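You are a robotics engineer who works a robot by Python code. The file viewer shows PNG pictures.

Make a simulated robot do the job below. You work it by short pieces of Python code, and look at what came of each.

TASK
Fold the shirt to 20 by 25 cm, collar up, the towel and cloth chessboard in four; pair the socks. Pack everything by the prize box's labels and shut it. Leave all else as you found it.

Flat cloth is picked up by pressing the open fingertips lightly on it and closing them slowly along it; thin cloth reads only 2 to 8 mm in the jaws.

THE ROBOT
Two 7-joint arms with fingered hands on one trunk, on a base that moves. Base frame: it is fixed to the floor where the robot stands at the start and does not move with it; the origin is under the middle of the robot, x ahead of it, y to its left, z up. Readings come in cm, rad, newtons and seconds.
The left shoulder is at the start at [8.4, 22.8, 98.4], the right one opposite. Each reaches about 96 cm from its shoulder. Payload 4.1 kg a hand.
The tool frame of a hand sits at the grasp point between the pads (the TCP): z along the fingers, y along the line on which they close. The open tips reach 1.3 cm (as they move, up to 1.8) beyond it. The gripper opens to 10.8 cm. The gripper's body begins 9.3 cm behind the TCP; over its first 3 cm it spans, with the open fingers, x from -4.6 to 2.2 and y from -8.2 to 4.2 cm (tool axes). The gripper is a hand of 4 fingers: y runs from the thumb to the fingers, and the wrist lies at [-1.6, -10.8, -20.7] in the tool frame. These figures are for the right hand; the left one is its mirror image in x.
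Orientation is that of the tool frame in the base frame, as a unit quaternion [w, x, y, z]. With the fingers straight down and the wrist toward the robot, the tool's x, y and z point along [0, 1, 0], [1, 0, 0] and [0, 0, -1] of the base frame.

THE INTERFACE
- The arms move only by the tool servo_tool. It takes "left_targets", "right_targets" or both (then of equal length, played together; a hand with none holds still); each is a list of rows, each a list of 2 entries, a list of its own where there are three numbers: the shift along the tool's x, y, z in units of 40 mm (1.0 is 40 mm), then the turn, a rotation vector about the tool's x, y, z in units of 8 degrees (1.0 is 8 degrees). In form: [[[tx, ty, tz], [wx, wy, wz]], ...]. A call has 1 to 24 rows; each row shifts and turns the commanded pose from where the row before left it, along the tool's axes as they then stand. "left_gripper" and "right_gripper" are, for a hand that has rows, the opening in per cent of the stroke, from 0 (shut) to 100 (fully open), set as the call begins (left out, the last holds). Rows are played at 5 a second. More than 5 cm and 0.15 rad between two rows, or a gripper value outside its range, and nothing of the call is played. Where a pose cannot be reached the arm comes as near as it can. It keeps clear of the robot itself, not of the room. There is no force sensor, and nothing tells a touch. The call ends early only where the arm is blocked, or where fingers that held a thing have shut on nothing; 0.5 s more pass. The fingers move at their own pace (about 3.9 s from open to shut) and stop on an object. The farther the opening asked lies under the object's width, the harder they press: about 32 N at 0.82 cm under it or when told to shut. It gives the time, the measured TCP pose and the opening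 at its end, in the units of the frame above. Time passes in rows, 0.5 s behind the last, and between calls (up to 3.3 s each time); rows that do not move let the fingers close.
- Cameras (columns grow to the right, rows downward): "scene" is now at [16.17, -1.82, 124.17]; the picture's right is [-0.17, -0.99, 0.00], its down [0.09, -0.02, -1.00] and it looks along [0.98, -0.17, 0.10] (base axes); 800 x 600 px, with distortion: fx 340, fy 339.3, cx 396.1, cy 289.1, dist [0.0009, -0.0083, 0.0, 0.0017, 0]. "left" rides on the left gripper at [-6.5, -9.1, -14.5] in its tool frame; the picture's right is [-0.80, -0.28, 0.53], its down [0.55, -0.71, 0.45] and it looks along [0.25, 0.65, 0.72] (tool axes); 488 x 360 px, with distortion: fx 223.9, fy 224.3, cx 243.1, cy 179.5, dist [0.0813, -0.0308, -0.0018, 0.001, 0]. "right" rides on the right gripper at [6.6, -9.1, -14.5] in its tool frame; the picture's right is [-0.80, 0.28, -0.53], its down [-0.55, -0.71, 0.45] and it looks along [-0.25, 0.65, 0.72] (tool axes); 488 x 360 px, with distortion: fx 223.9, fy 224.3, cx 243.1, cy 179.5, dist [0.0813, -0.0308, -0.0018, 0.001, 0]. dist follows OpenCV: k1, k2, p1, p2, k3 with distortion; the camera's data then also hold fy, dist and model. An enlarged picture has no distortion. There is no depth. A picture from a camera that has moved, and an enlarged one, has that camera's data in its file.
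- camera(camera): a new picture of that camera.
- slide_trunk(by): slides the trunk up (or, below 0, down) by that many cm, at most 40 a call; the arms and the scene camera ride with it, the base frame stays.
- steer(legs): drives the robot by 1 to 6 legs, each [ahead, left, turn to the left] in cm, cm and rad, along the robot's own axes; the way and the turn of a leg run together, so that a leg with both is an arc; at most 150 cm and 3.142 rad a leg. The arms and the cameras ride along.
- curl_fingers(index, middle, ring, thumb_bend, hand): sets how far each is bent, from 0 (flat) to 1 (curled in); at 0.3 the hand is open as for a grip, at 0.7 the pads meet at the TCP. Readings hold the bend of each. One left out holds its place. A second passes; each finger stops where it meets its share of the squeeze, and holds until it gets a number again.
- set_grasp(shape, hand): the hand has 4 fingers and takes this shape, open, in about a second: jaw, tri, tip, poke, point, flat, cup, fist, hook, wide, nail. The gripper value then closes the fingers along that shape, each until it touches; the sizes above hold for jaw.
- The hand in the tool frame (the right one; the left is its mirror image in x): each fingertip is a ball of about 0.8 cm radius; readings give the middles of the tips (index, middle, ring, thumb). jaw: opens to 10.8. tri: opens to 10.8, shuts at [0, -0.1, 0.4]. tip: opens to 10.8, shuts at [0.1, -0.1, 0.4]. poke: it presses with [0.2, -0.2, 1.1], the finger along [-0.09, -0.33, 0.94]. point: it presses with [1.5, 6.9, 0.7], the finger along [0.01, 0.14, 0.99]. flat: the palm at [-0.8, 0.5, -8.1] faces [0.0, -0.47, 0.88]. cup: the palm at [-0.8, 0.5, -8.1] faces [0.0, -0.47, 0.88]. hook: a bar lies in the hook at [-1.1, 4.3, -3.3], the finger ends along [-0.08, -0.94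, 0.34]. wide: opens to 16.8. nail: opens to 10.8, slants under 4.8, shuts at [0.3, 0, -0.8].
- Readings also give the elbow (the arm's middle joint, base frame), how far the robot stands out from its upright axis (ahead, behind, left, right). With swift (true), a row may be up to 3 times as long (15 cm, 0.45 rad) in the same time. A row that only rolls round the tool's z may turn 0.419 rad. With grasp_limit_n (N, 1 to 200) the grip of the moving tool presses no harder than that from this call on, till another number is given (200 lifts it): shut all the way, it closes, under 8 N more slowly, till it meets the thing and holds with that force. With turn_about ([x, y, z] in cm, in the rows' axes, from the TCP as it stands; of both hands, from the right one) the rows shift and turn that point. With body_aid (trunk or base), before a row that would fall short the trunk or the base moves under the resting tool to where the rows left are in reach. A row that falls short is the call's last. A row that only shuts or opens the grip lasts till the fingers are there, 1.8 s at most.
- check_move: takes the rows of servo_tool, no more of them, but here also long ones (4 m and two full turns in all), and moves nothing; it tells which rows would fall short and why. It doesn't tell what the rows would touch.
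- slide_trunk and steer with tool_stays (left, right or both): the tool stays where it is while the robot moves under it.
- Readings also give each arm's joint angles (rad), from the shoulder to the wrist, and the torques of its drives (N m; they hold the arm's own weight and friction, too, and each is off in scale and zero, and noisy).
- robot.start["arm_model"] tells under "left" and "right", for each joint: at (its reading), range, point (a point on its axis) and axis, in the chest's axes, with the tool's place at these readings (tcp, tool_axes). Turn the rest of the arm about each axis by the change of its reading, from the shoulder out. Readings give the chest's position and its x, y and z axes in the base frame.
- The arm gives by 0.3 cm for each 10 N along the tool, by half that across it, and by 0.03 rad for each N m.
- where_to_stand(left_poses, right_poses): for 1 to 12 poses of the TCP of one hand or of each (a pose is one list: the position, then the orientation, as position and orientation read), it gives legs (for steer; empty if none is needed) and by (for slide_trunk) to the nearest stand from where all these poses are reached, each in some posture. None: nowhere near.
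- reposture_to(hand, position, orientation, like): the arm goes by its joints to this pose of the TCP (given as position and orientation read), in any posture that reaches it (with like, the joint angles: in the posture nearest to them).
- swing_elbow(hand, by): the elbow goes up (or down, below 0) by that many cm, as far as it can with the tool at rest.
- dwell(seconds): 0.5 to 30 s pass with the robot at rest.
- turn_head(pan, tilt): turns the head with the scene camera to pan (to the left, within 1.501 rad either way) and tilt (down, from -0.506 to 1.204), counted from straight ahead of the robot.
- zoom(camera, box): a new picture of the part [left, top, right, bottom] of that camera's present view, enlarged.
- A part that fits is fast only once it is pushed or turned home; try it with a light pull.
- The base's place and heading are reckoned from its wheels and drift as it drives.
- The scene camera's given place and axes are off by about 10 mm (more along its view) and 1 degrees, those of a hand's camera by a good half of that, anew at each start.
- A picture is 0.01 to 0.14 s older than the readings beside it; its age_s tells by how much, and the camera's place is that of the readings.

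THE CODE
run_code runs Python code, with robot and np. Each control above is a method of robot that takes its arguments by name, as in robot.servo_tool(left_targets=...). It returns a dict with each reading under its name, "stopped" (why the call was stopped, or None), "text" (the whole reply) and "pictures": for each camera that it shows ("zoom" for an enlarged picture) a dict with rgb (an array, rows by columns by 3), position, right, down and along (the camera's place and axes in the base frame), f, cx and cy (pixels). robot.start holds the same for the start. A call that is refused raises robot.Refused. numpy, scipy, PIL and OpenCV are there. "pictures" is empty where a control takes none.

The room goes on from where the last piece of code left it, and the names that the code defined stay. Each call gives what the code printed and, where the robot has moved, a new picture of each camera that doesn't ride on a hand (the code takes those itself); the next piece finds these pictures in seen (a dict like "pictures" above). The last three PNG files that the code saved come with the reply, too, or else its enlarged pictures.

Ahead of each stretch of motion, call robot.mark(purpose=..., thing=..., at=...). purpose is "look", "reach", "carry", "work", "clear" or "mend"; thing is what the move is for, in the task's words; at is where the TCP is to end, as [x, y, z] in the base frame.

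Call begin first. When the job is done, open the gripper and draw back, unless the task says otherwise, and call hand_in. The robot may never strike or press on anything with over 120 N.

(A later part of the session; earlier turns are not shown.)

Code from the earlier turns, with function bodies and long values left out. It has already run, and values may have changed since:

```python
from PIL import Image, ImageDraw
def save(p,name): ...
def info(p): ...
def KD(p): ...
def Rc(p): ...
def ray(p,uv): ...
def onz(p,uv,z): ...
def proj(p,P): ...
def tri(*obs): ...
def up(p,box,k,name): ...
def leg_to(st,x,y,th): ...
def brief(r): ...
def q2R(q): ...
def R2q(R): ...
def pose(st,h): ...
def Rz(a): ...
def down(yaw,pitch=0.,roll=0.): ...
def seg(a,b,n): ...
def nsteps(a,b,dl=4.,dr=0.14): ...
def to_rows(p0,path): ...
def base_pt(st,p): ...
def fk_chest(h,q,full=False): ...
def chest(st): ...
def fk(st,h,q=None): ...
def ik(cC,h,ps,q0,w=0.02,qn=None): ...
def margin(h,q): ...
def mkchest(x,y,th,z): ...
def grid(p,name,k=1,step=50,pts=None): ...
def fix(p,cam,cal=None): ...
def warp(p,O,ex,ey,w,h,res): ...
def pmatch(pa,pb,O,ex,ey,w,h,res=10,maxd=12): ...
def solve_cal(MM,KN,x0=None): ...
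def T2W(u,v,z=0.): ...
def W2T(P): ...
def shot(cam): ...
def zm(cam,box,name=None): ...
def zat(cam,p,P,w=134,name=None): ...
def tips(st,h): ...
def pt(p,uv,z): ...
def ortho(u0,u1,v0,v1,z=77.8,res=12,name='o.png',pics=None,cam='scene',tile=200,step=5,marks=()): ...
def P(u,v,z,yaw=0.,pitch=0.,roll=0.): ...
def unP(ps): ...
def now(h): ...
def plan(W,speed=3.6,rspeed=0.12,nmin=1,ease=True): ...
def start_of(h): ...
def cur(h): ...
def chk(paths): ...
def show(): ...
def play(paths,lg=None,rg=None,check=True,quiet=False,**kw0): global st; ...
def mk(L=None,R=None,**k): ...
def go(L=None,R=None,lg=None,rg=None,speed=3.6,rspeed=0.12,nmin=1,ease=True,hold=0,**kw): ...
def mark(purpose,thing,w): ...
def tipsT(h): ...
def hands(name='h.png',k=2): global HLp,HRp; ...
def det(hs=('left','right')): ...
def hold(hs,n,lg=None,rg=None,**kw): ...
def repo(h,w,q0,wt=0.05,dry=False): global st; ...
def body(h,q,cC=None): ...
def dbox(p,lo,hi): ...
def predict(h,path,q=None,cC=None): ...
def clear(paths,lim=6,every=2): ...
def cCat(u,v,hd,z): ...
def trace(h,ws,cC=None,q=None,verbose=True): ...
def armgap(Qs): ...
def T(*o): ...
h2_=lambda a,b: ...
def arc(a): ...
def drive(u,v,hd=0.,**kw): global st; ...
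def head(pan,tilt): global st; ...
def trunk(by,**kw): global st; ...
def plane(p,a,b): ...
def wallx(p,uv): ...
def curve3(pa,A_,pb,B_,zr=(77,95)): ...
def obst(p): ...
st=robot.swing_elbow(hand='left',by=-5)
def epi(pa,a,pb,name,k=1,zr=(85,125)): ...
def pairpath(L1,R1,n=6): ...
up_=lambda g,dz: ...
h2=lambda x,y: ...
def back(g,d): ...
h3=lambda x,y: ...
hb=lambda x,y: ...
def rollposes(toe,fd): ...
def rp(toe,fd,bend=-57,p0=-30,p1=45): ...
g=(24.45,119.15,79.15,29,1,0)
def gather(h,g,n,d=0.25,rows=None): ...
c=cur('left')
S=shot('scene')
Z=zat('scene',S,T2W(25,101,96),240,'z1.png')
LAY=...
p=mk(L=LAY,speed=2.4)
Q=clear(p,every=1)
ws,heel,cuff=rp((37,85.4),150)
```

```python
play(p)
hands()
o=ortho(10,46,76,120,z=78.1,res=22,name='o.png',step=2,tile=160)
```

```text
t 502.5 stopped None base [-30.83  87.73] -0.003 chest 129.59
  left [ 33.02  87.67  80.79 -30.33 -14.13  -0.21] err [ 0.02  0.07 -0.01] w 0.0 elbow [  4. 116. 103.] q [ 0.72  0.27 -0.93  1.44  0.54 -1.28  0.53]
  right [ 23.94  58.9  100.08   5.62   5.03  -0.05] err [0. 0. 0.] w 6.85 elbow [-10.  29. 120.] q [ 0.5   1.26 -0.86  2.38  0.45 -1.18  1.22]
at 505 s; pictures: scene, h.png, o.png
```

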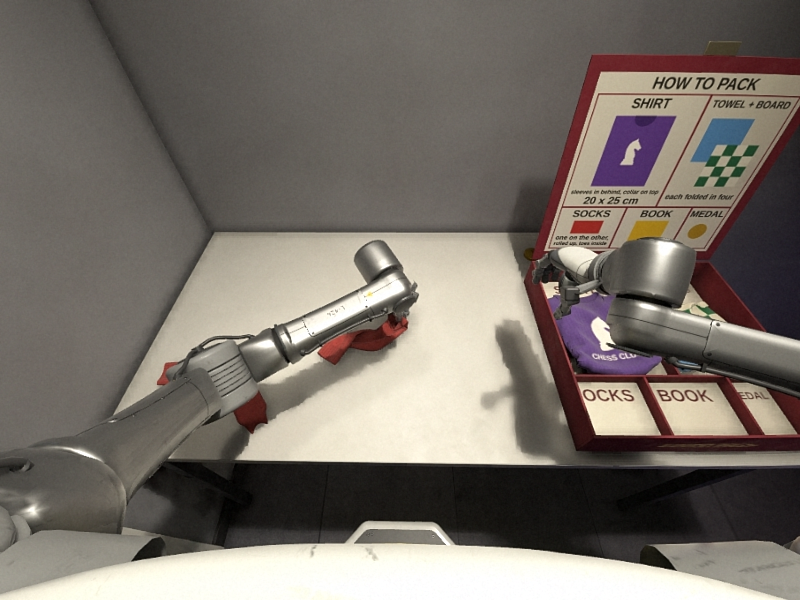

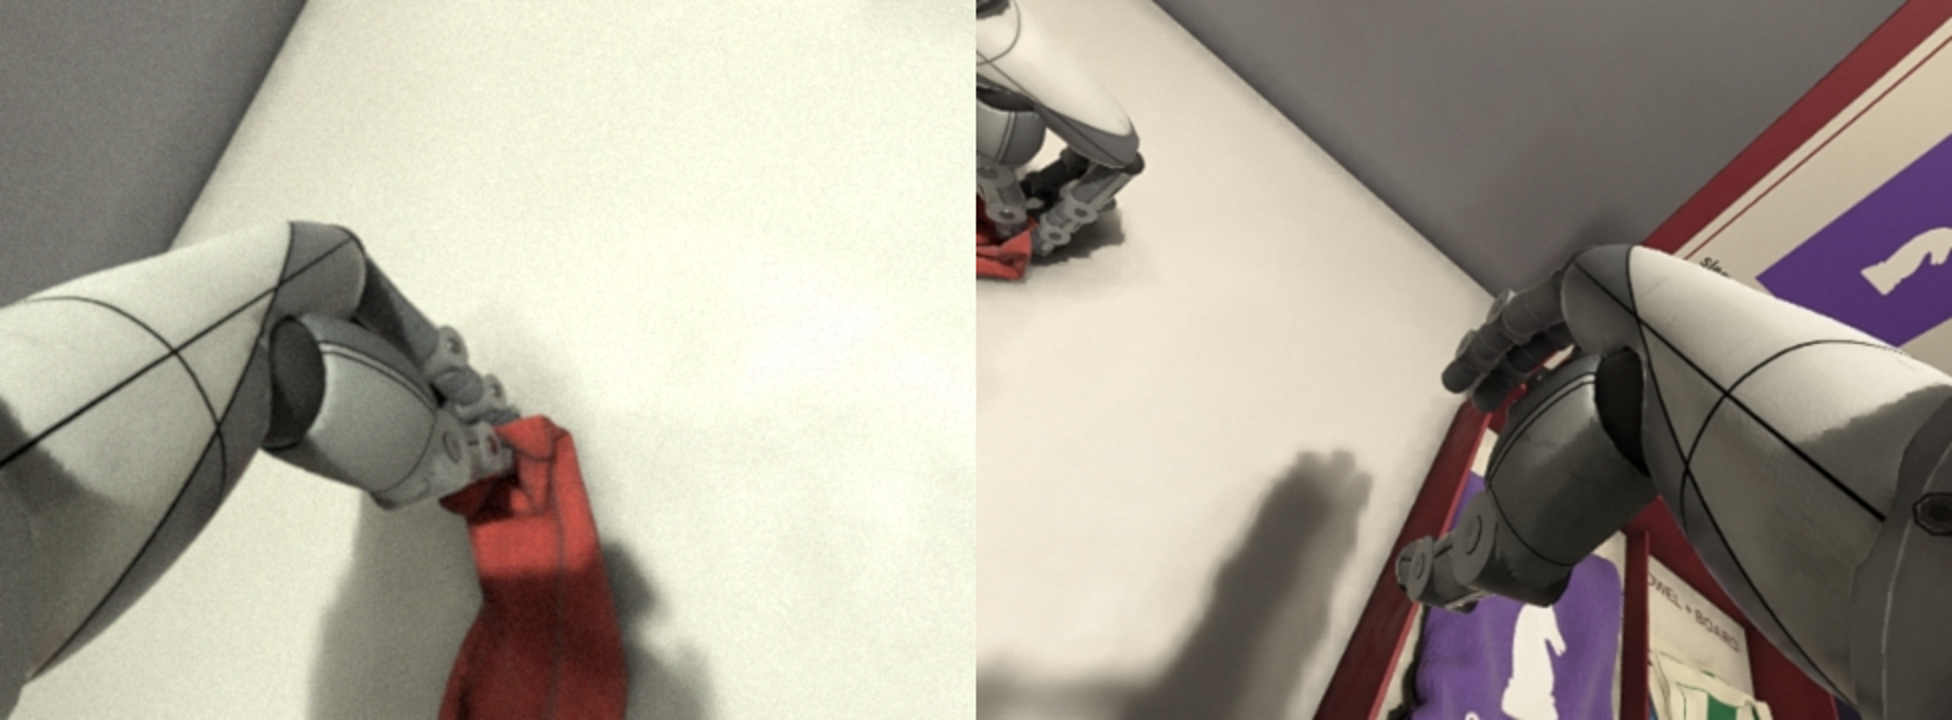

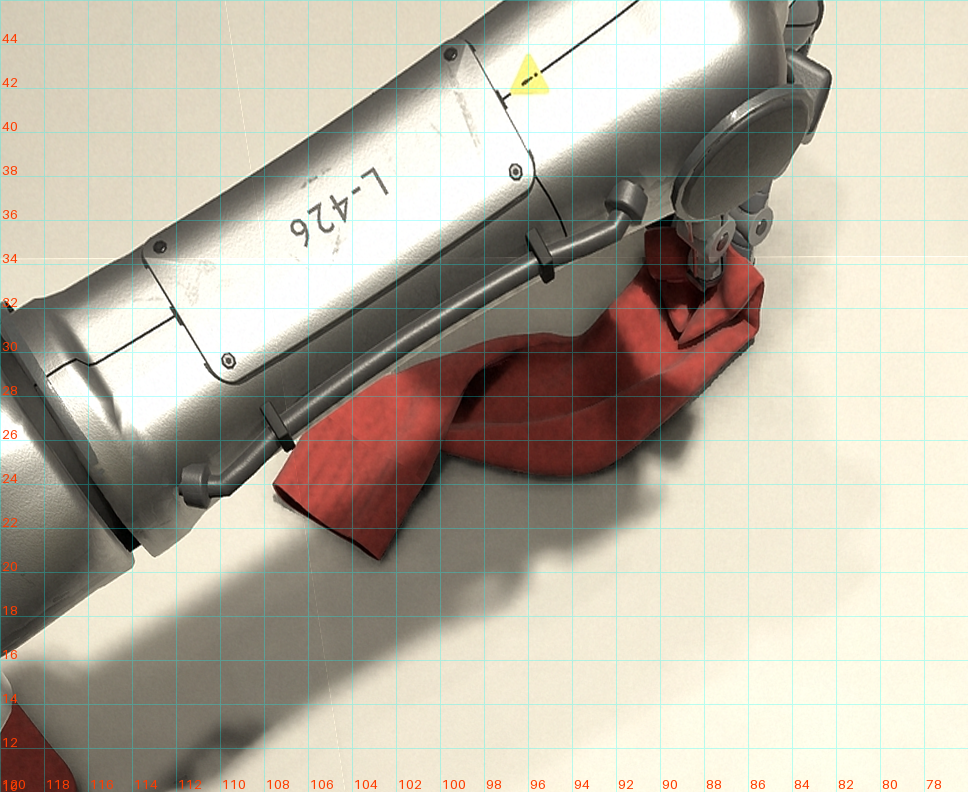

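```python
mark('mend','socks',(18,82,81))
W1=[(30.5,91.5,89,-10,-4,0),(27,97,97,25,0,0),(26,97.5,98,55,0,0)]
W2=[(26.5,91,90,52,5,0),(22.5,85.5,84,48,10,0),(18.5,81.5,80.8,45,14,0)]
p=mk(L=W1+W2,speed=2.4);print(chk(p),len(p['left']));Q=clear(p,every=1)
go(L=W1,speed=2.6,hold=1)
hands()
S=shot('scene');Z=zat('scene',S,T2W(25,99,86),200,'z1.png')
```

```text
(True, 'every row is in reach') 26
 clear left {} end q [ 0.16 -0.36 -0.82  1.24 -1.01 -1.7   1.63] min margin 0.0
t 511.9 stopped None base [-30.83  87.73] -0.003 chest 129.68
  left [26.01 97.68 98.   55.04  0.04 -0.11] err [0.01 0.18 0.  ] w 0.0 elbow [ 15. 122. 130.] q [ 1.46  0.66 -1.69  2.1   1.09 -1.79  2.76]
  right [ 23.96  58.87 100.06   5.62   4.95   0.03] err [0. 0. 0.] w 6.85 elbow [-10.  29. 120.] q [ 0.5   1.26 -0.86  2.37  0.45 -1.18  1.22]
at 514 s; pictures: scene, h.png, z1.png
```

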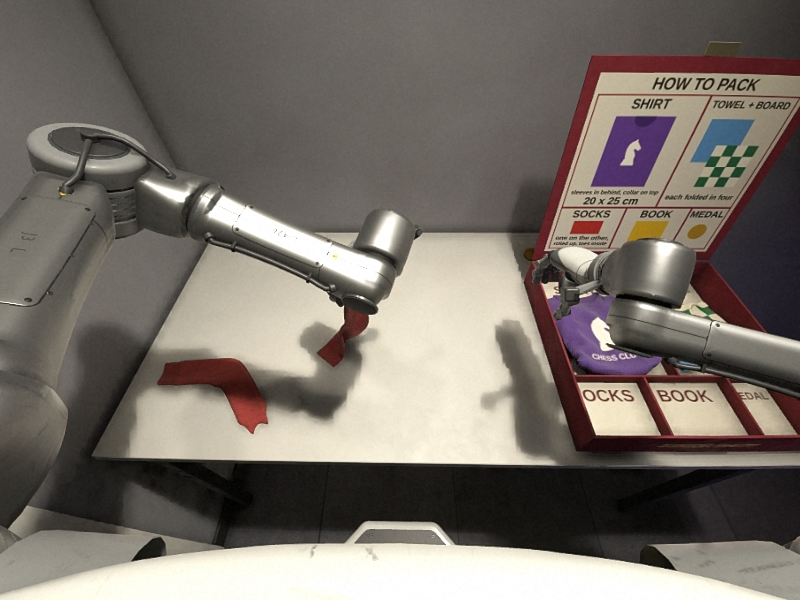

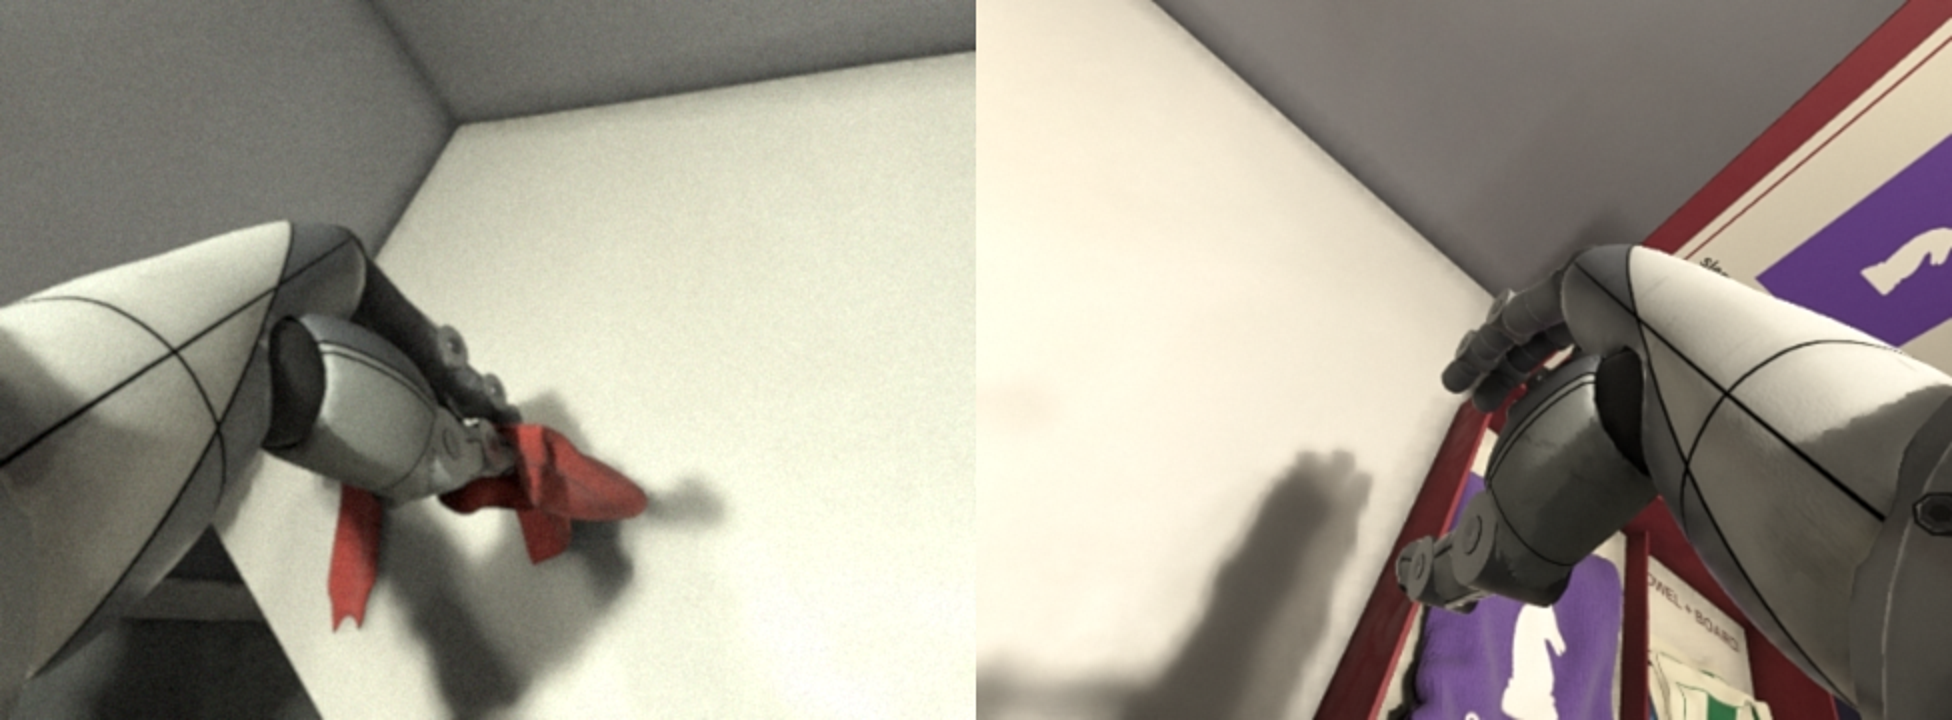

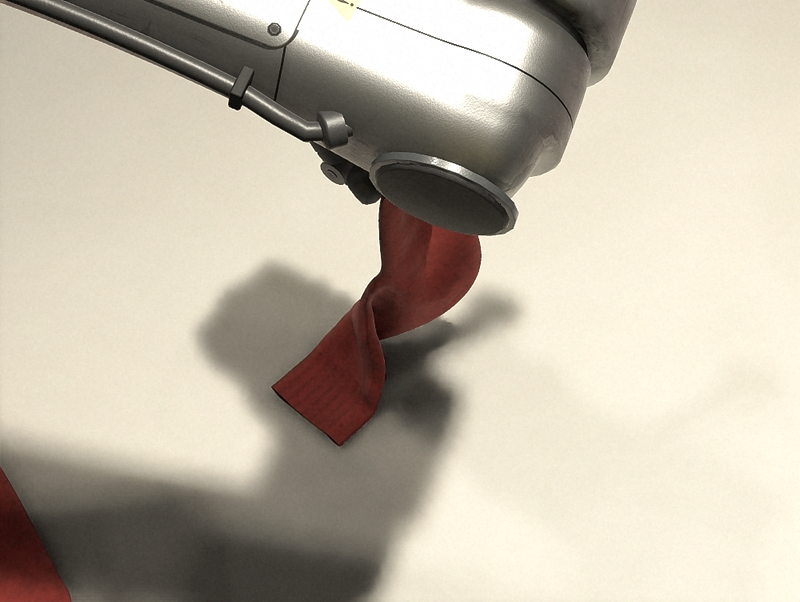

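```python
W2=[(27.5,92,92,55,3,0),(25.5,86,86,52,8,0),(20.5,81,81,46,12,0)]
RW=[(24.5,56,101.5,5,5,0),(25,53,103,5,5,0),(25,50,104,5,5,0)]
p=mk(L=W2,R=RW,speed=2.2);print(chk(p),len(p['left']));Q=clear(p,every=1);armgap(Q)
play(p)
hands()
o=ortho(6,42,72,116,z=78.1,res=22,name='o.png',step=2,tile=160)
```

```text
(True, 'every row is in reach') 13
 clear left {} end q [ 1.29  0.   -1.95  1.56  0.91 -1.82  2.86] min margin 0.15
 clear right {} end q [ 0.45  1.51 -0.75  2.3   0.66 -0.92  1.12] min margin 0.15
 arm gap (12.8, 'wrist', 'cam', 7)
t 520.5 stopped None base [-30.83  87.73] -0.003 chest 129.66
  left [20.46 81.19 80.97 45.94 11.91  0.22] err [-0.04  0.19 -0.03] w 0.0 elbow [ 13. 101. 117.] q [ 1.29  0.01 -1.96  1.58  0.91 -1.83  2.87]
  right [ 25.    49.98 104.03   5.13   4.87  -0.03] err [ 0.   -0.02  0.03] w 6.85 elbow [-14.  26. 128.] q [ 0.44  1.51 -0.74  2.31  0.67 -0.93  1.12]
at 521 s; pictures: scene, h.png, o.png
```

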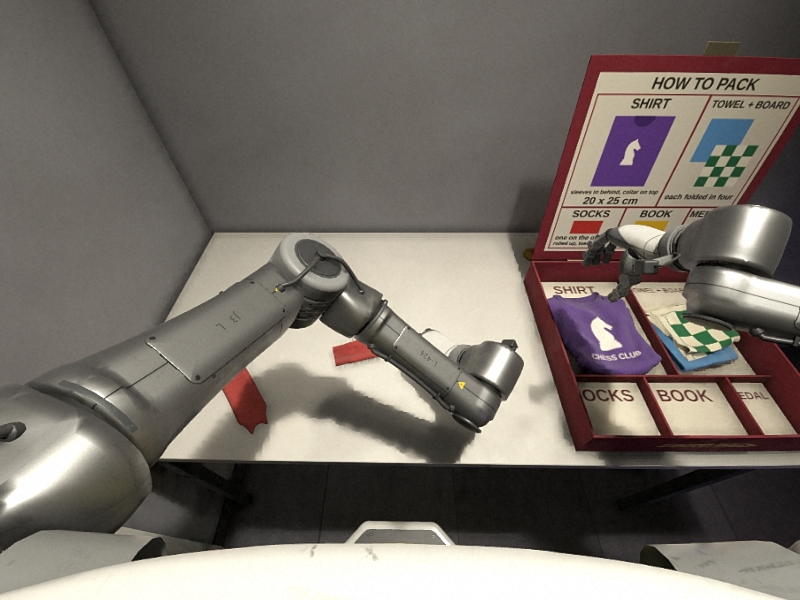

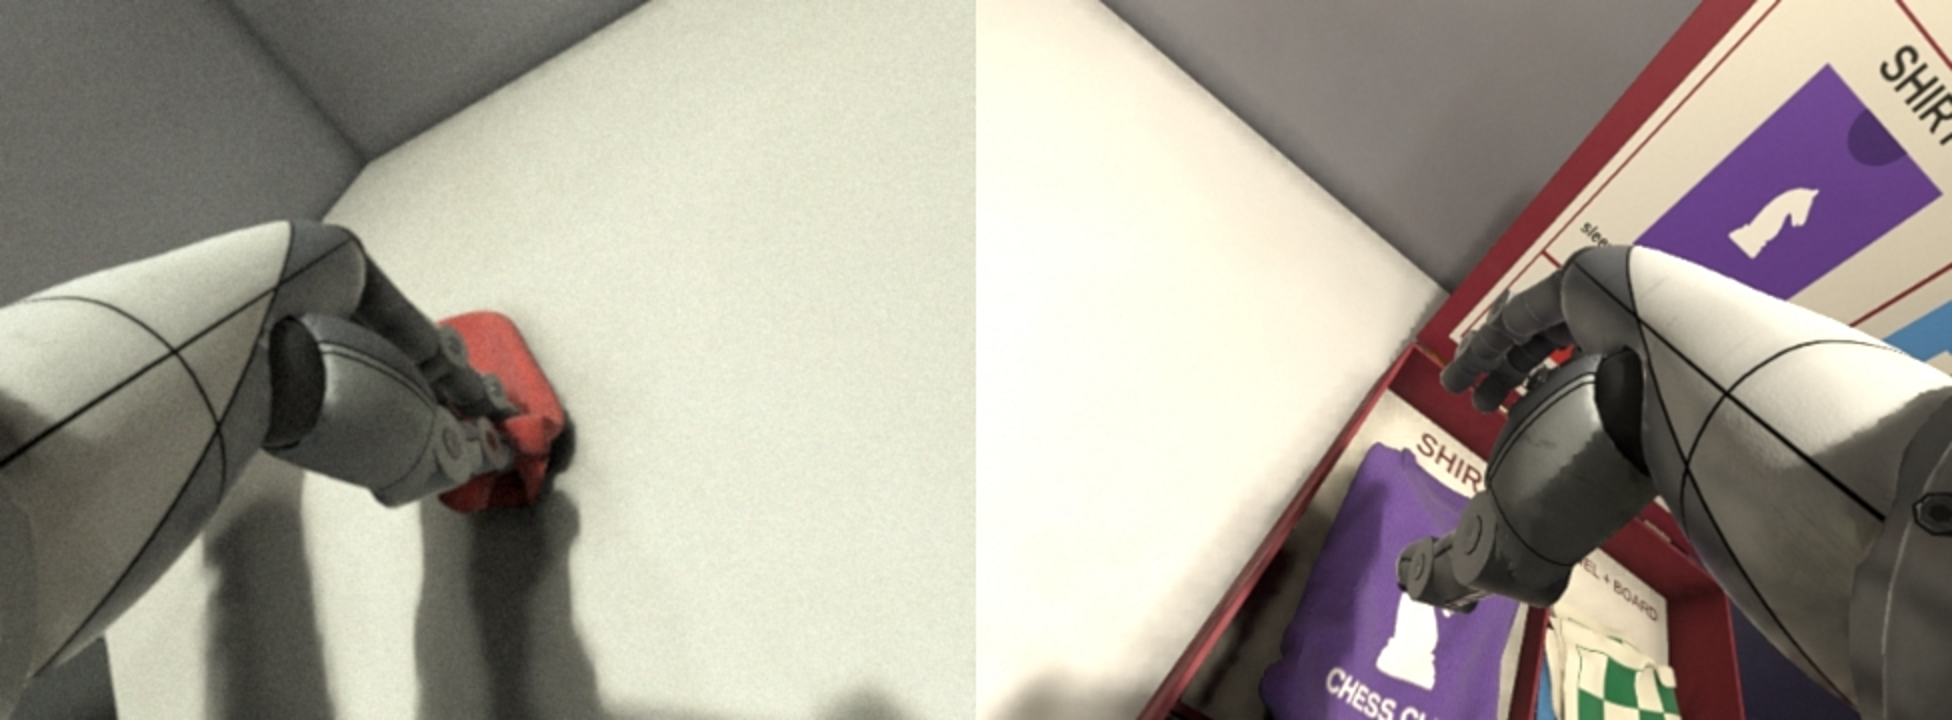

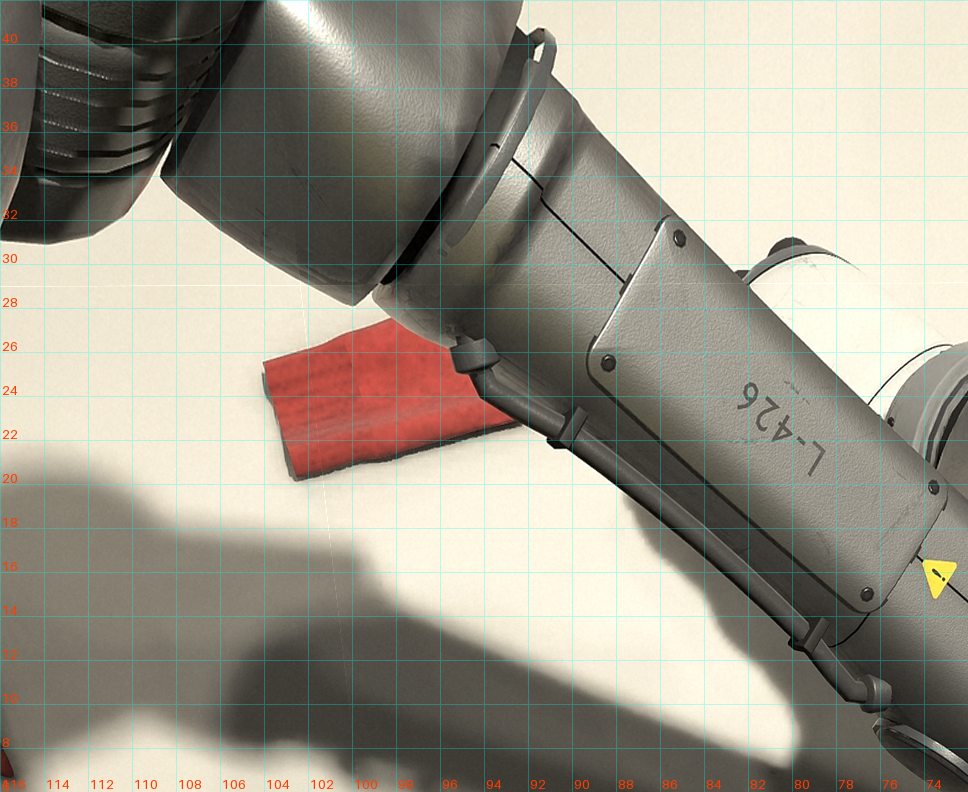

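```python
gA=(9.65,119.6,79.15,39,1,0)
W=[(19,79.5,81.2,46,12,0),(18,79.5,85,45,10,0),(15,98,89,40,5,3),(10.5,116,85,39,2,2),up_(gA,3.2)]
p=mk(L=W,speed=3.4);print(chk(p),len(p['left']));Q=clear(p,every=1)
print([W2T(fk(st,'left',q)[2][3]).round(0).tolist() for q in Q['left'][-4:]])
```

```text
(True, 'every row is in reach') 16
 clear left {} end q [ 1.19  1.05 -2.41  2.33  0.1  -1.48  2.85] min margin 0.08
[[10.0, 133.0, 126.0], [8.0, 135.0, 126.0], [6.0, 137.0, 126.0], [5.0, 138.0, 126.0]]
at 521 s; pictures: scene
```

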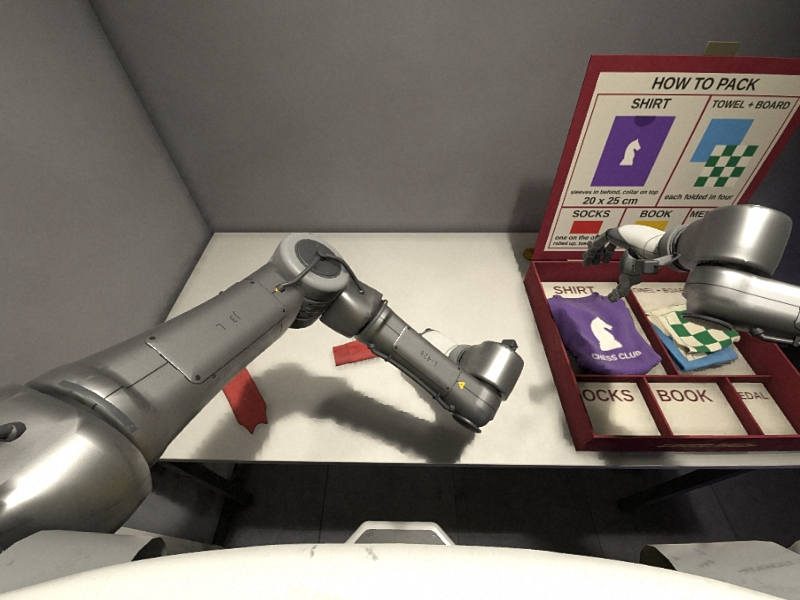

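```python
mark('clear','socks',(18,79.5,85))
hold(('left',),4,lg=38,quiet=True)
play({'left':p['left'][:3]},quiet=True)
mark('reach','socks',gA)
play({'left':p['left'][3:]})
hands()
a=zat('left',HLp,T2W(9,119,78),170)
o=ortho(0,18,110,128,z=78.1,res=36,name='z2.png',step=2,pics=[a],marks=[tuple(x[:2]) for x in tipsT('left')])
o=ortho(6,42,68,112,z=78.1,res=22,name='o.png',step=2,tile=160)
```

```text
t 527.0 stopped None base [-30.83  87.73] -0.003 chest 129.54
  left [  9.65 119.71  82.27  38.88   0.87   0.1 ] err [ 0.    0.11 -0.08] w 3.99 elbow [ -1. 143. 121.] q [ 0.9   1.16 -2.04  2.34  0.06 -1.55  2.59]
  right [ 25.01  50.08 104.04   5.13   4.87  -0.03] err [0.01 0.08 0.04] w 6.85 elbow [-14.  26. 128.] q [ 0.44  1.51 -0.74  2.31  0.67 -0.92  1.12]
at 527 s; pictures: scene, h.png, z2.png, o.png
```

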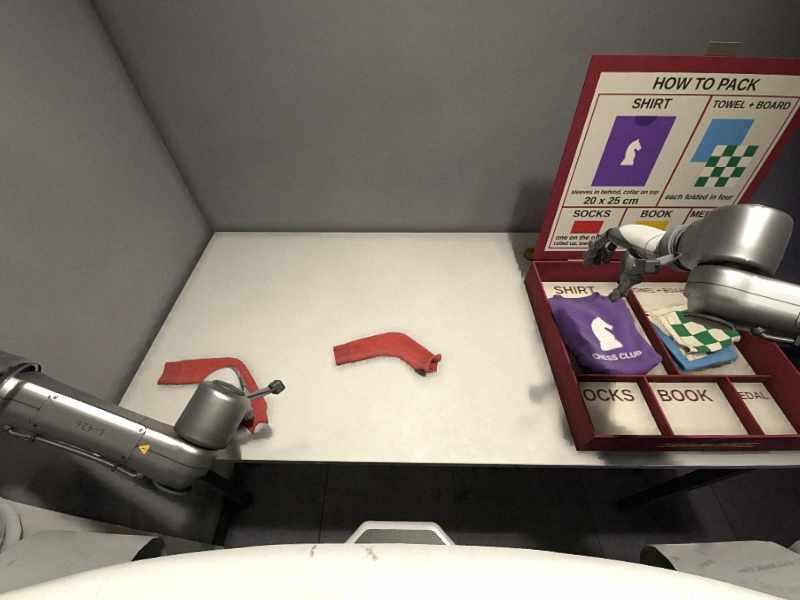

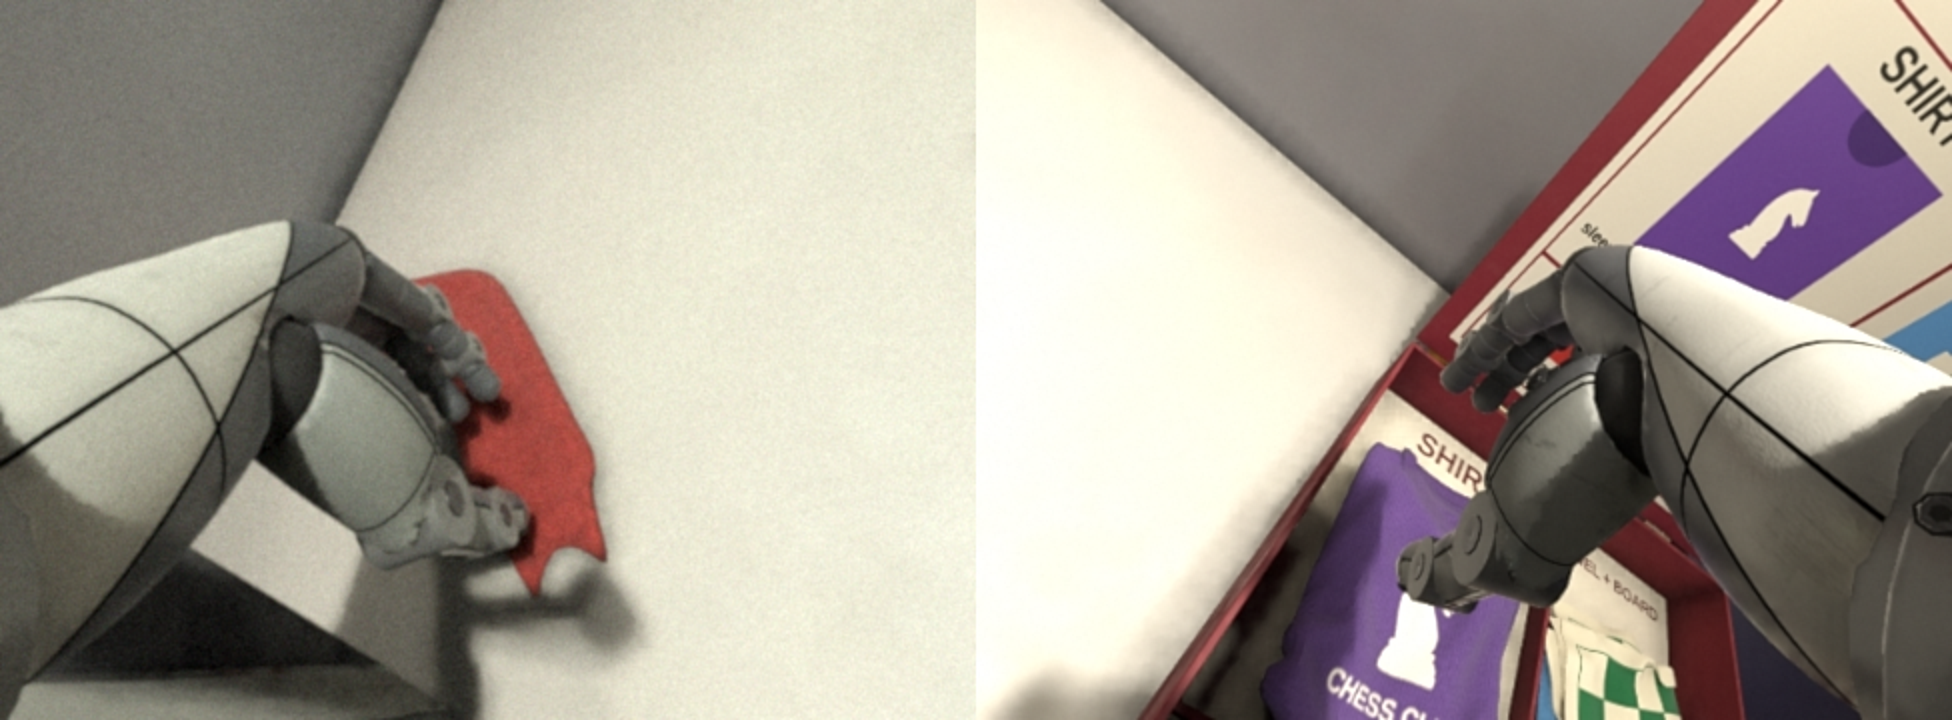

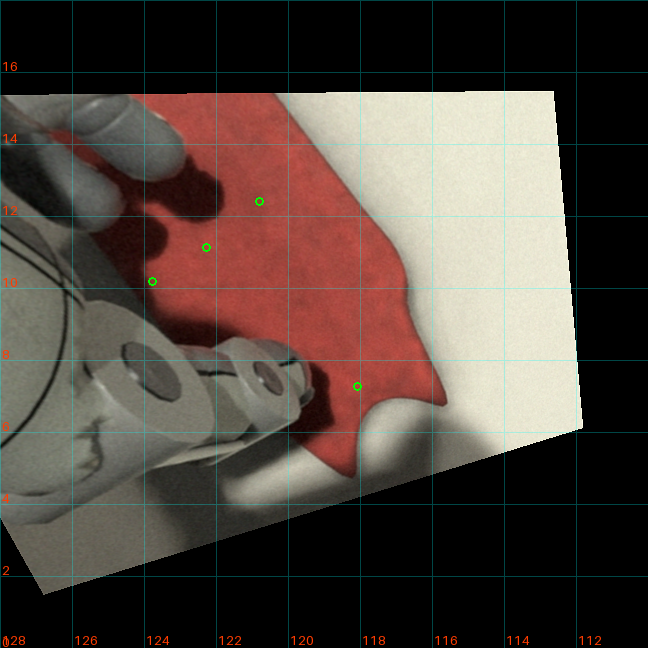

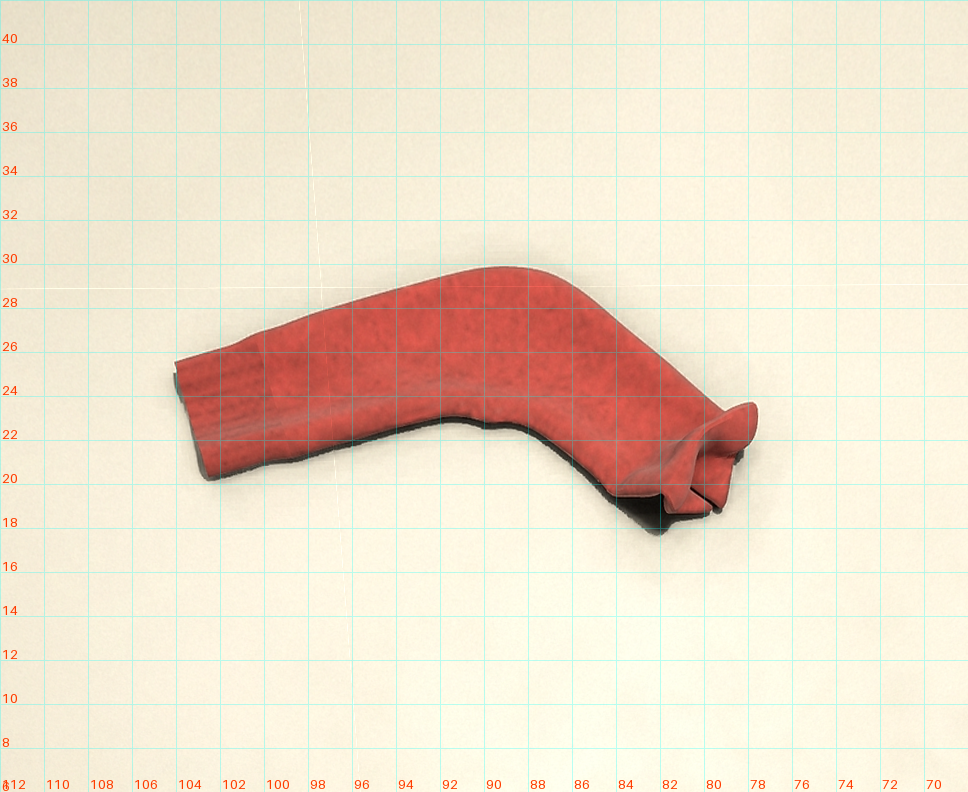

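```python
S=shot('scene');Z=zat('scene',S,T2W(21,81,79),50,'z1.png')
print(W2T(st['left_elbow']),st['stands out'])
for n,uv in [('tipR',(0,0))]: pass
```

```text
[ -1.47 142.5  121.1 ] [63.0, 29.0, 63.0, 68.0]
at 527 s; pictures: z1.png
```

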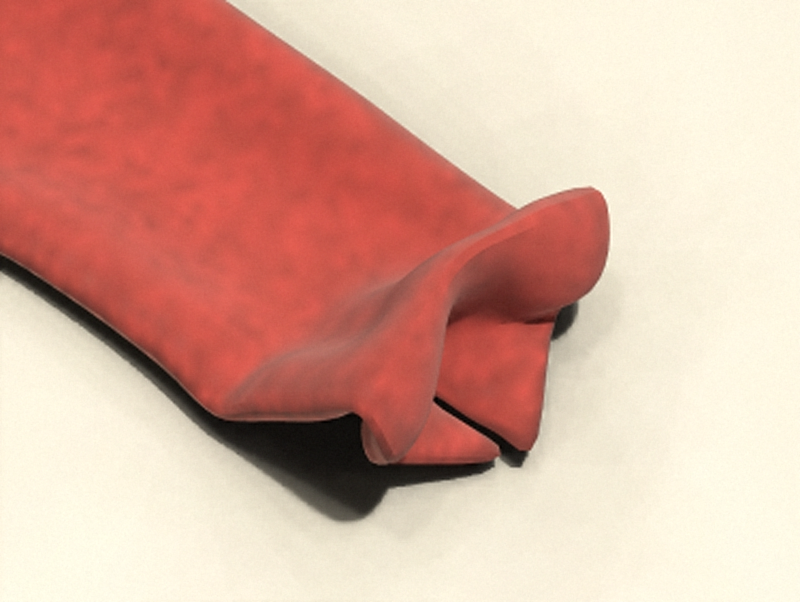

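```python
gA=(9.8,119.7,79.15,39,1,0)
gB=(19.95,80.3,80.0,48,1,0)
p=mk(R=[(23,66,97,25,3,0),(20.2,79,86,46,1,0),up_(gB,2.2)],speed=3.4);print(chk(p));Q=clear(p,every=1)
mark('mend','socks',gB)
play(p,rg=55,quiet=True)
hands()
b=zat('right',HRp,T2W(20,80.3,78.5),150,'z2.png');Image.fromarray(b['rgb']).resize((976,720),Image.LANCZOS).save('z2.png')
print(tipsT('right'))
for n,uv in [('spikeL',(499,458)),('spikeR',(527,450)),('notch',(437,397)),('baseR',(552,322))]: print(n,pt(Z,uv,77.9).round(1))
```

```text
(True, 'every row is in reach')
 clear right {} end q [ 0.58  0.77 -1.24  2.03  0.4  -0.88  0.65] min margin 0.17
[[21.87 83.58 81.71]
 [23.21 82.44 81.75]
 [24.62 81.22 82.14]
 [17.84 77.29 81.76]]
spikeL [18.9 79.6 77.9]
spikeR [19.  79.2 77.9]
notch [20.  80.6 77.9]
baseR [21.3 78.6 77.9]
at 531 s; pictures: scene, h.png, z2.png
```

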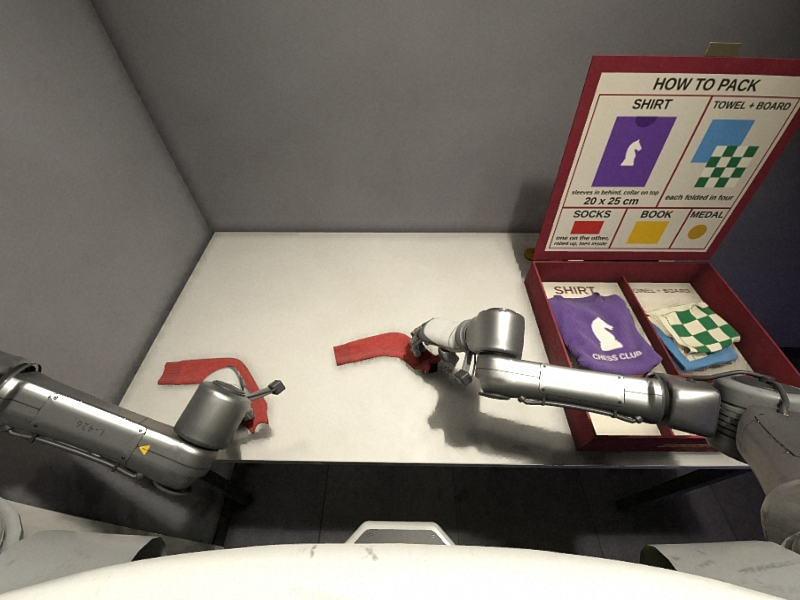

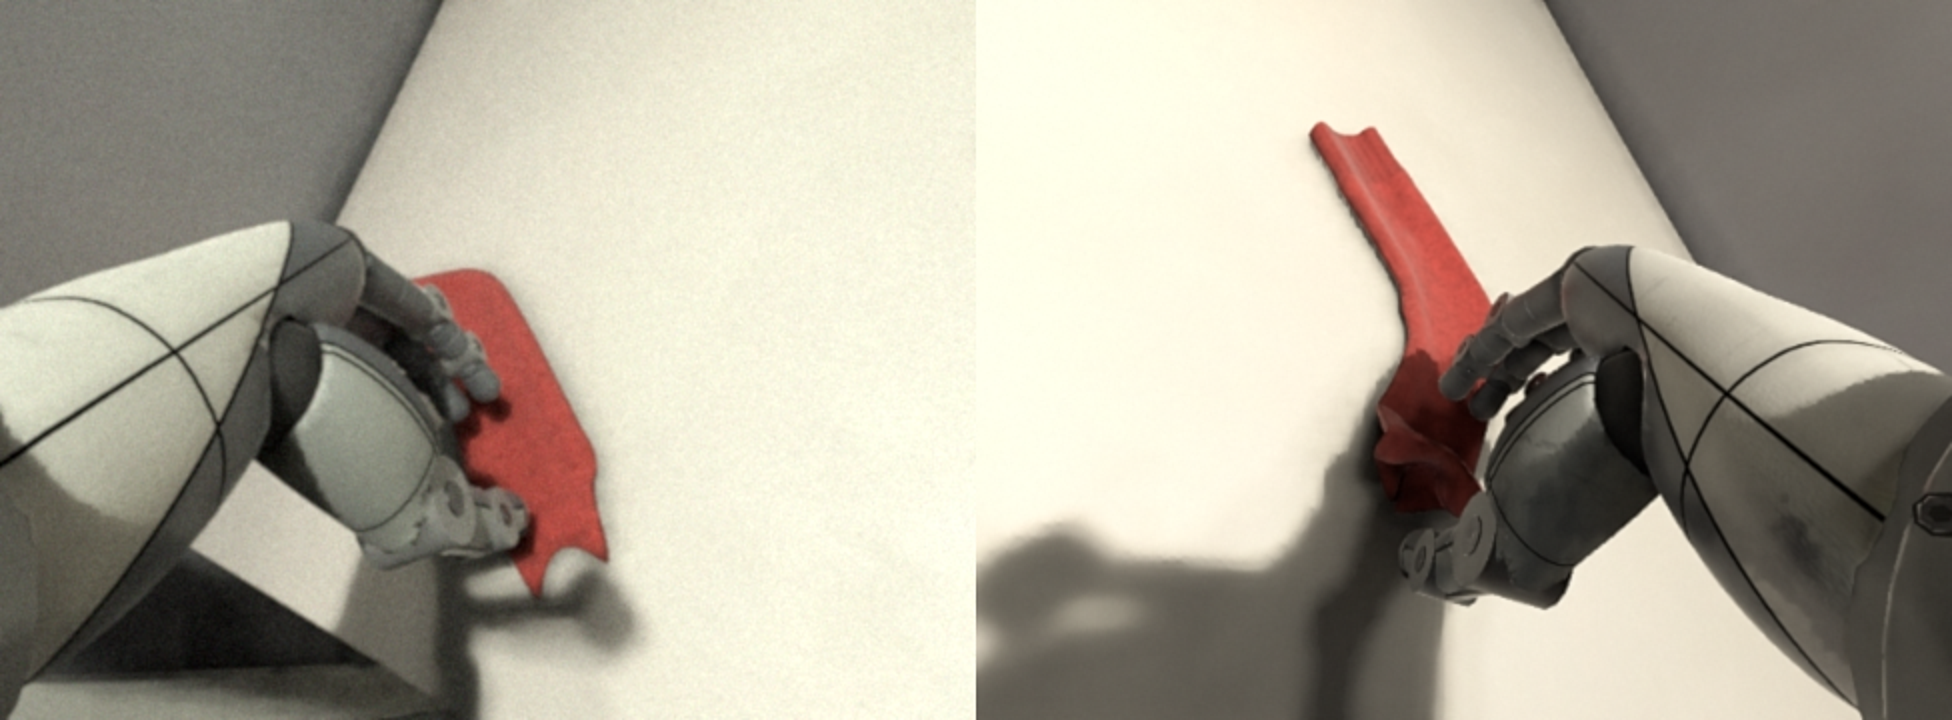

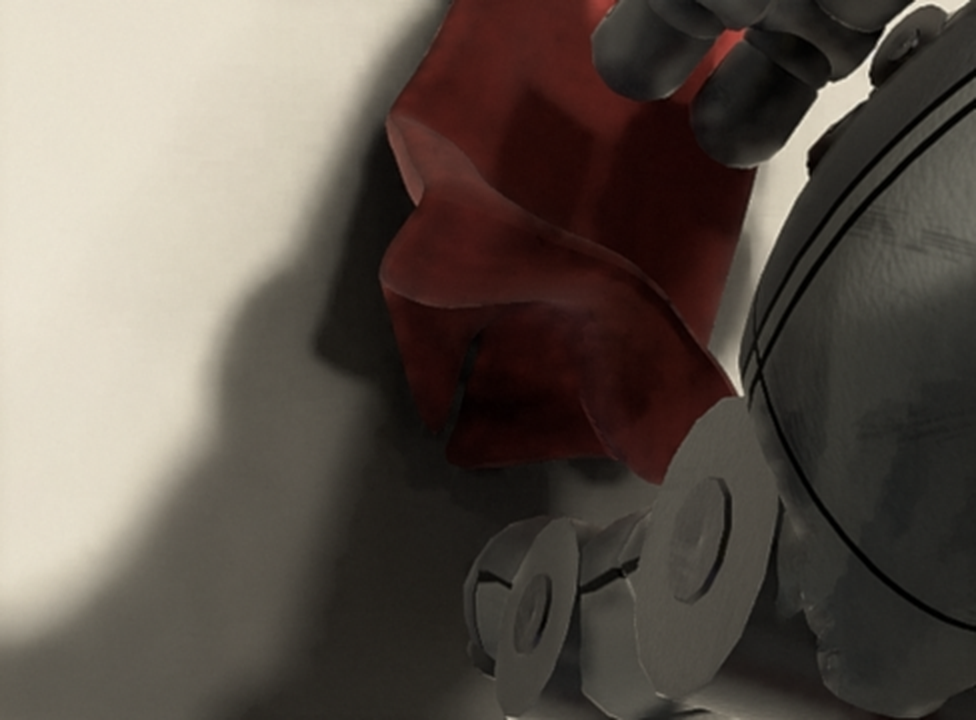

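```python
import inspect
print(now('left'), now('right'))
S=shot('scene')
hands('h.png')
```

```text
[  9.64 119.8   82.25  38.88   0.77   0.04] [20.03 80.25 82.07 47.91  0.91 -0.33]
<lambda> (g, dz)
at 531 s; pictures: h.png
```

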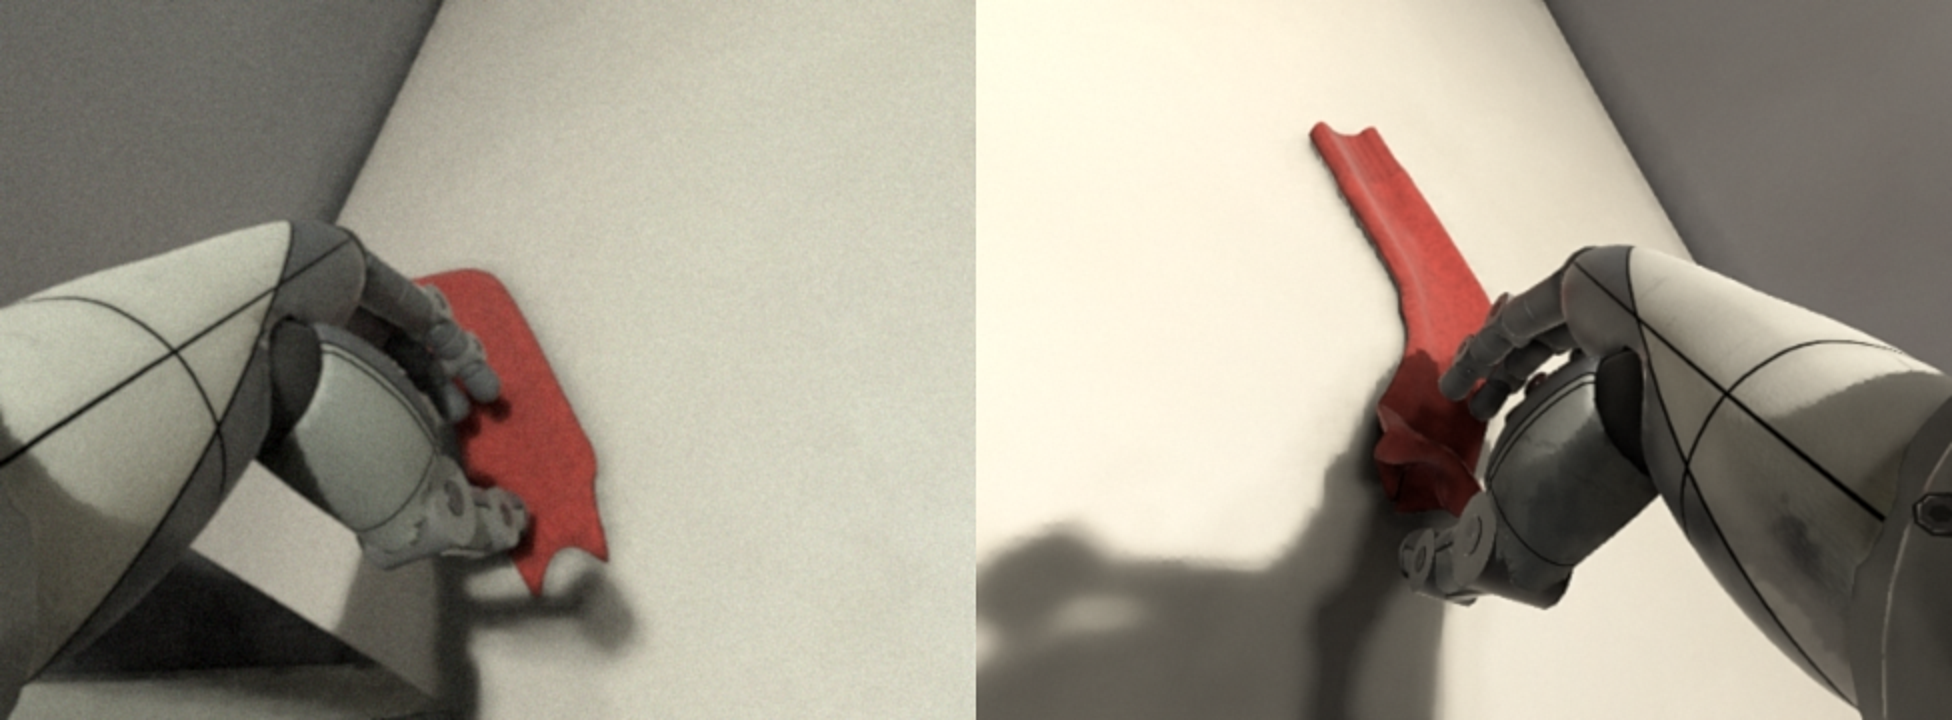

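```python
from PIL import Image
Image.fromarray(S['rgb']).resize((1200,900)).save('s.png')
ortho(0,45,65,150,z=78.0,res=14,name='o.png')
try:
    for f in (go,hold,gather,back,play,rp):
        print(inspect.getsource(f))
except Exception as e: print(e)
```

```text
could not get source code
at 531 s; pictures: s.png, o.png
```

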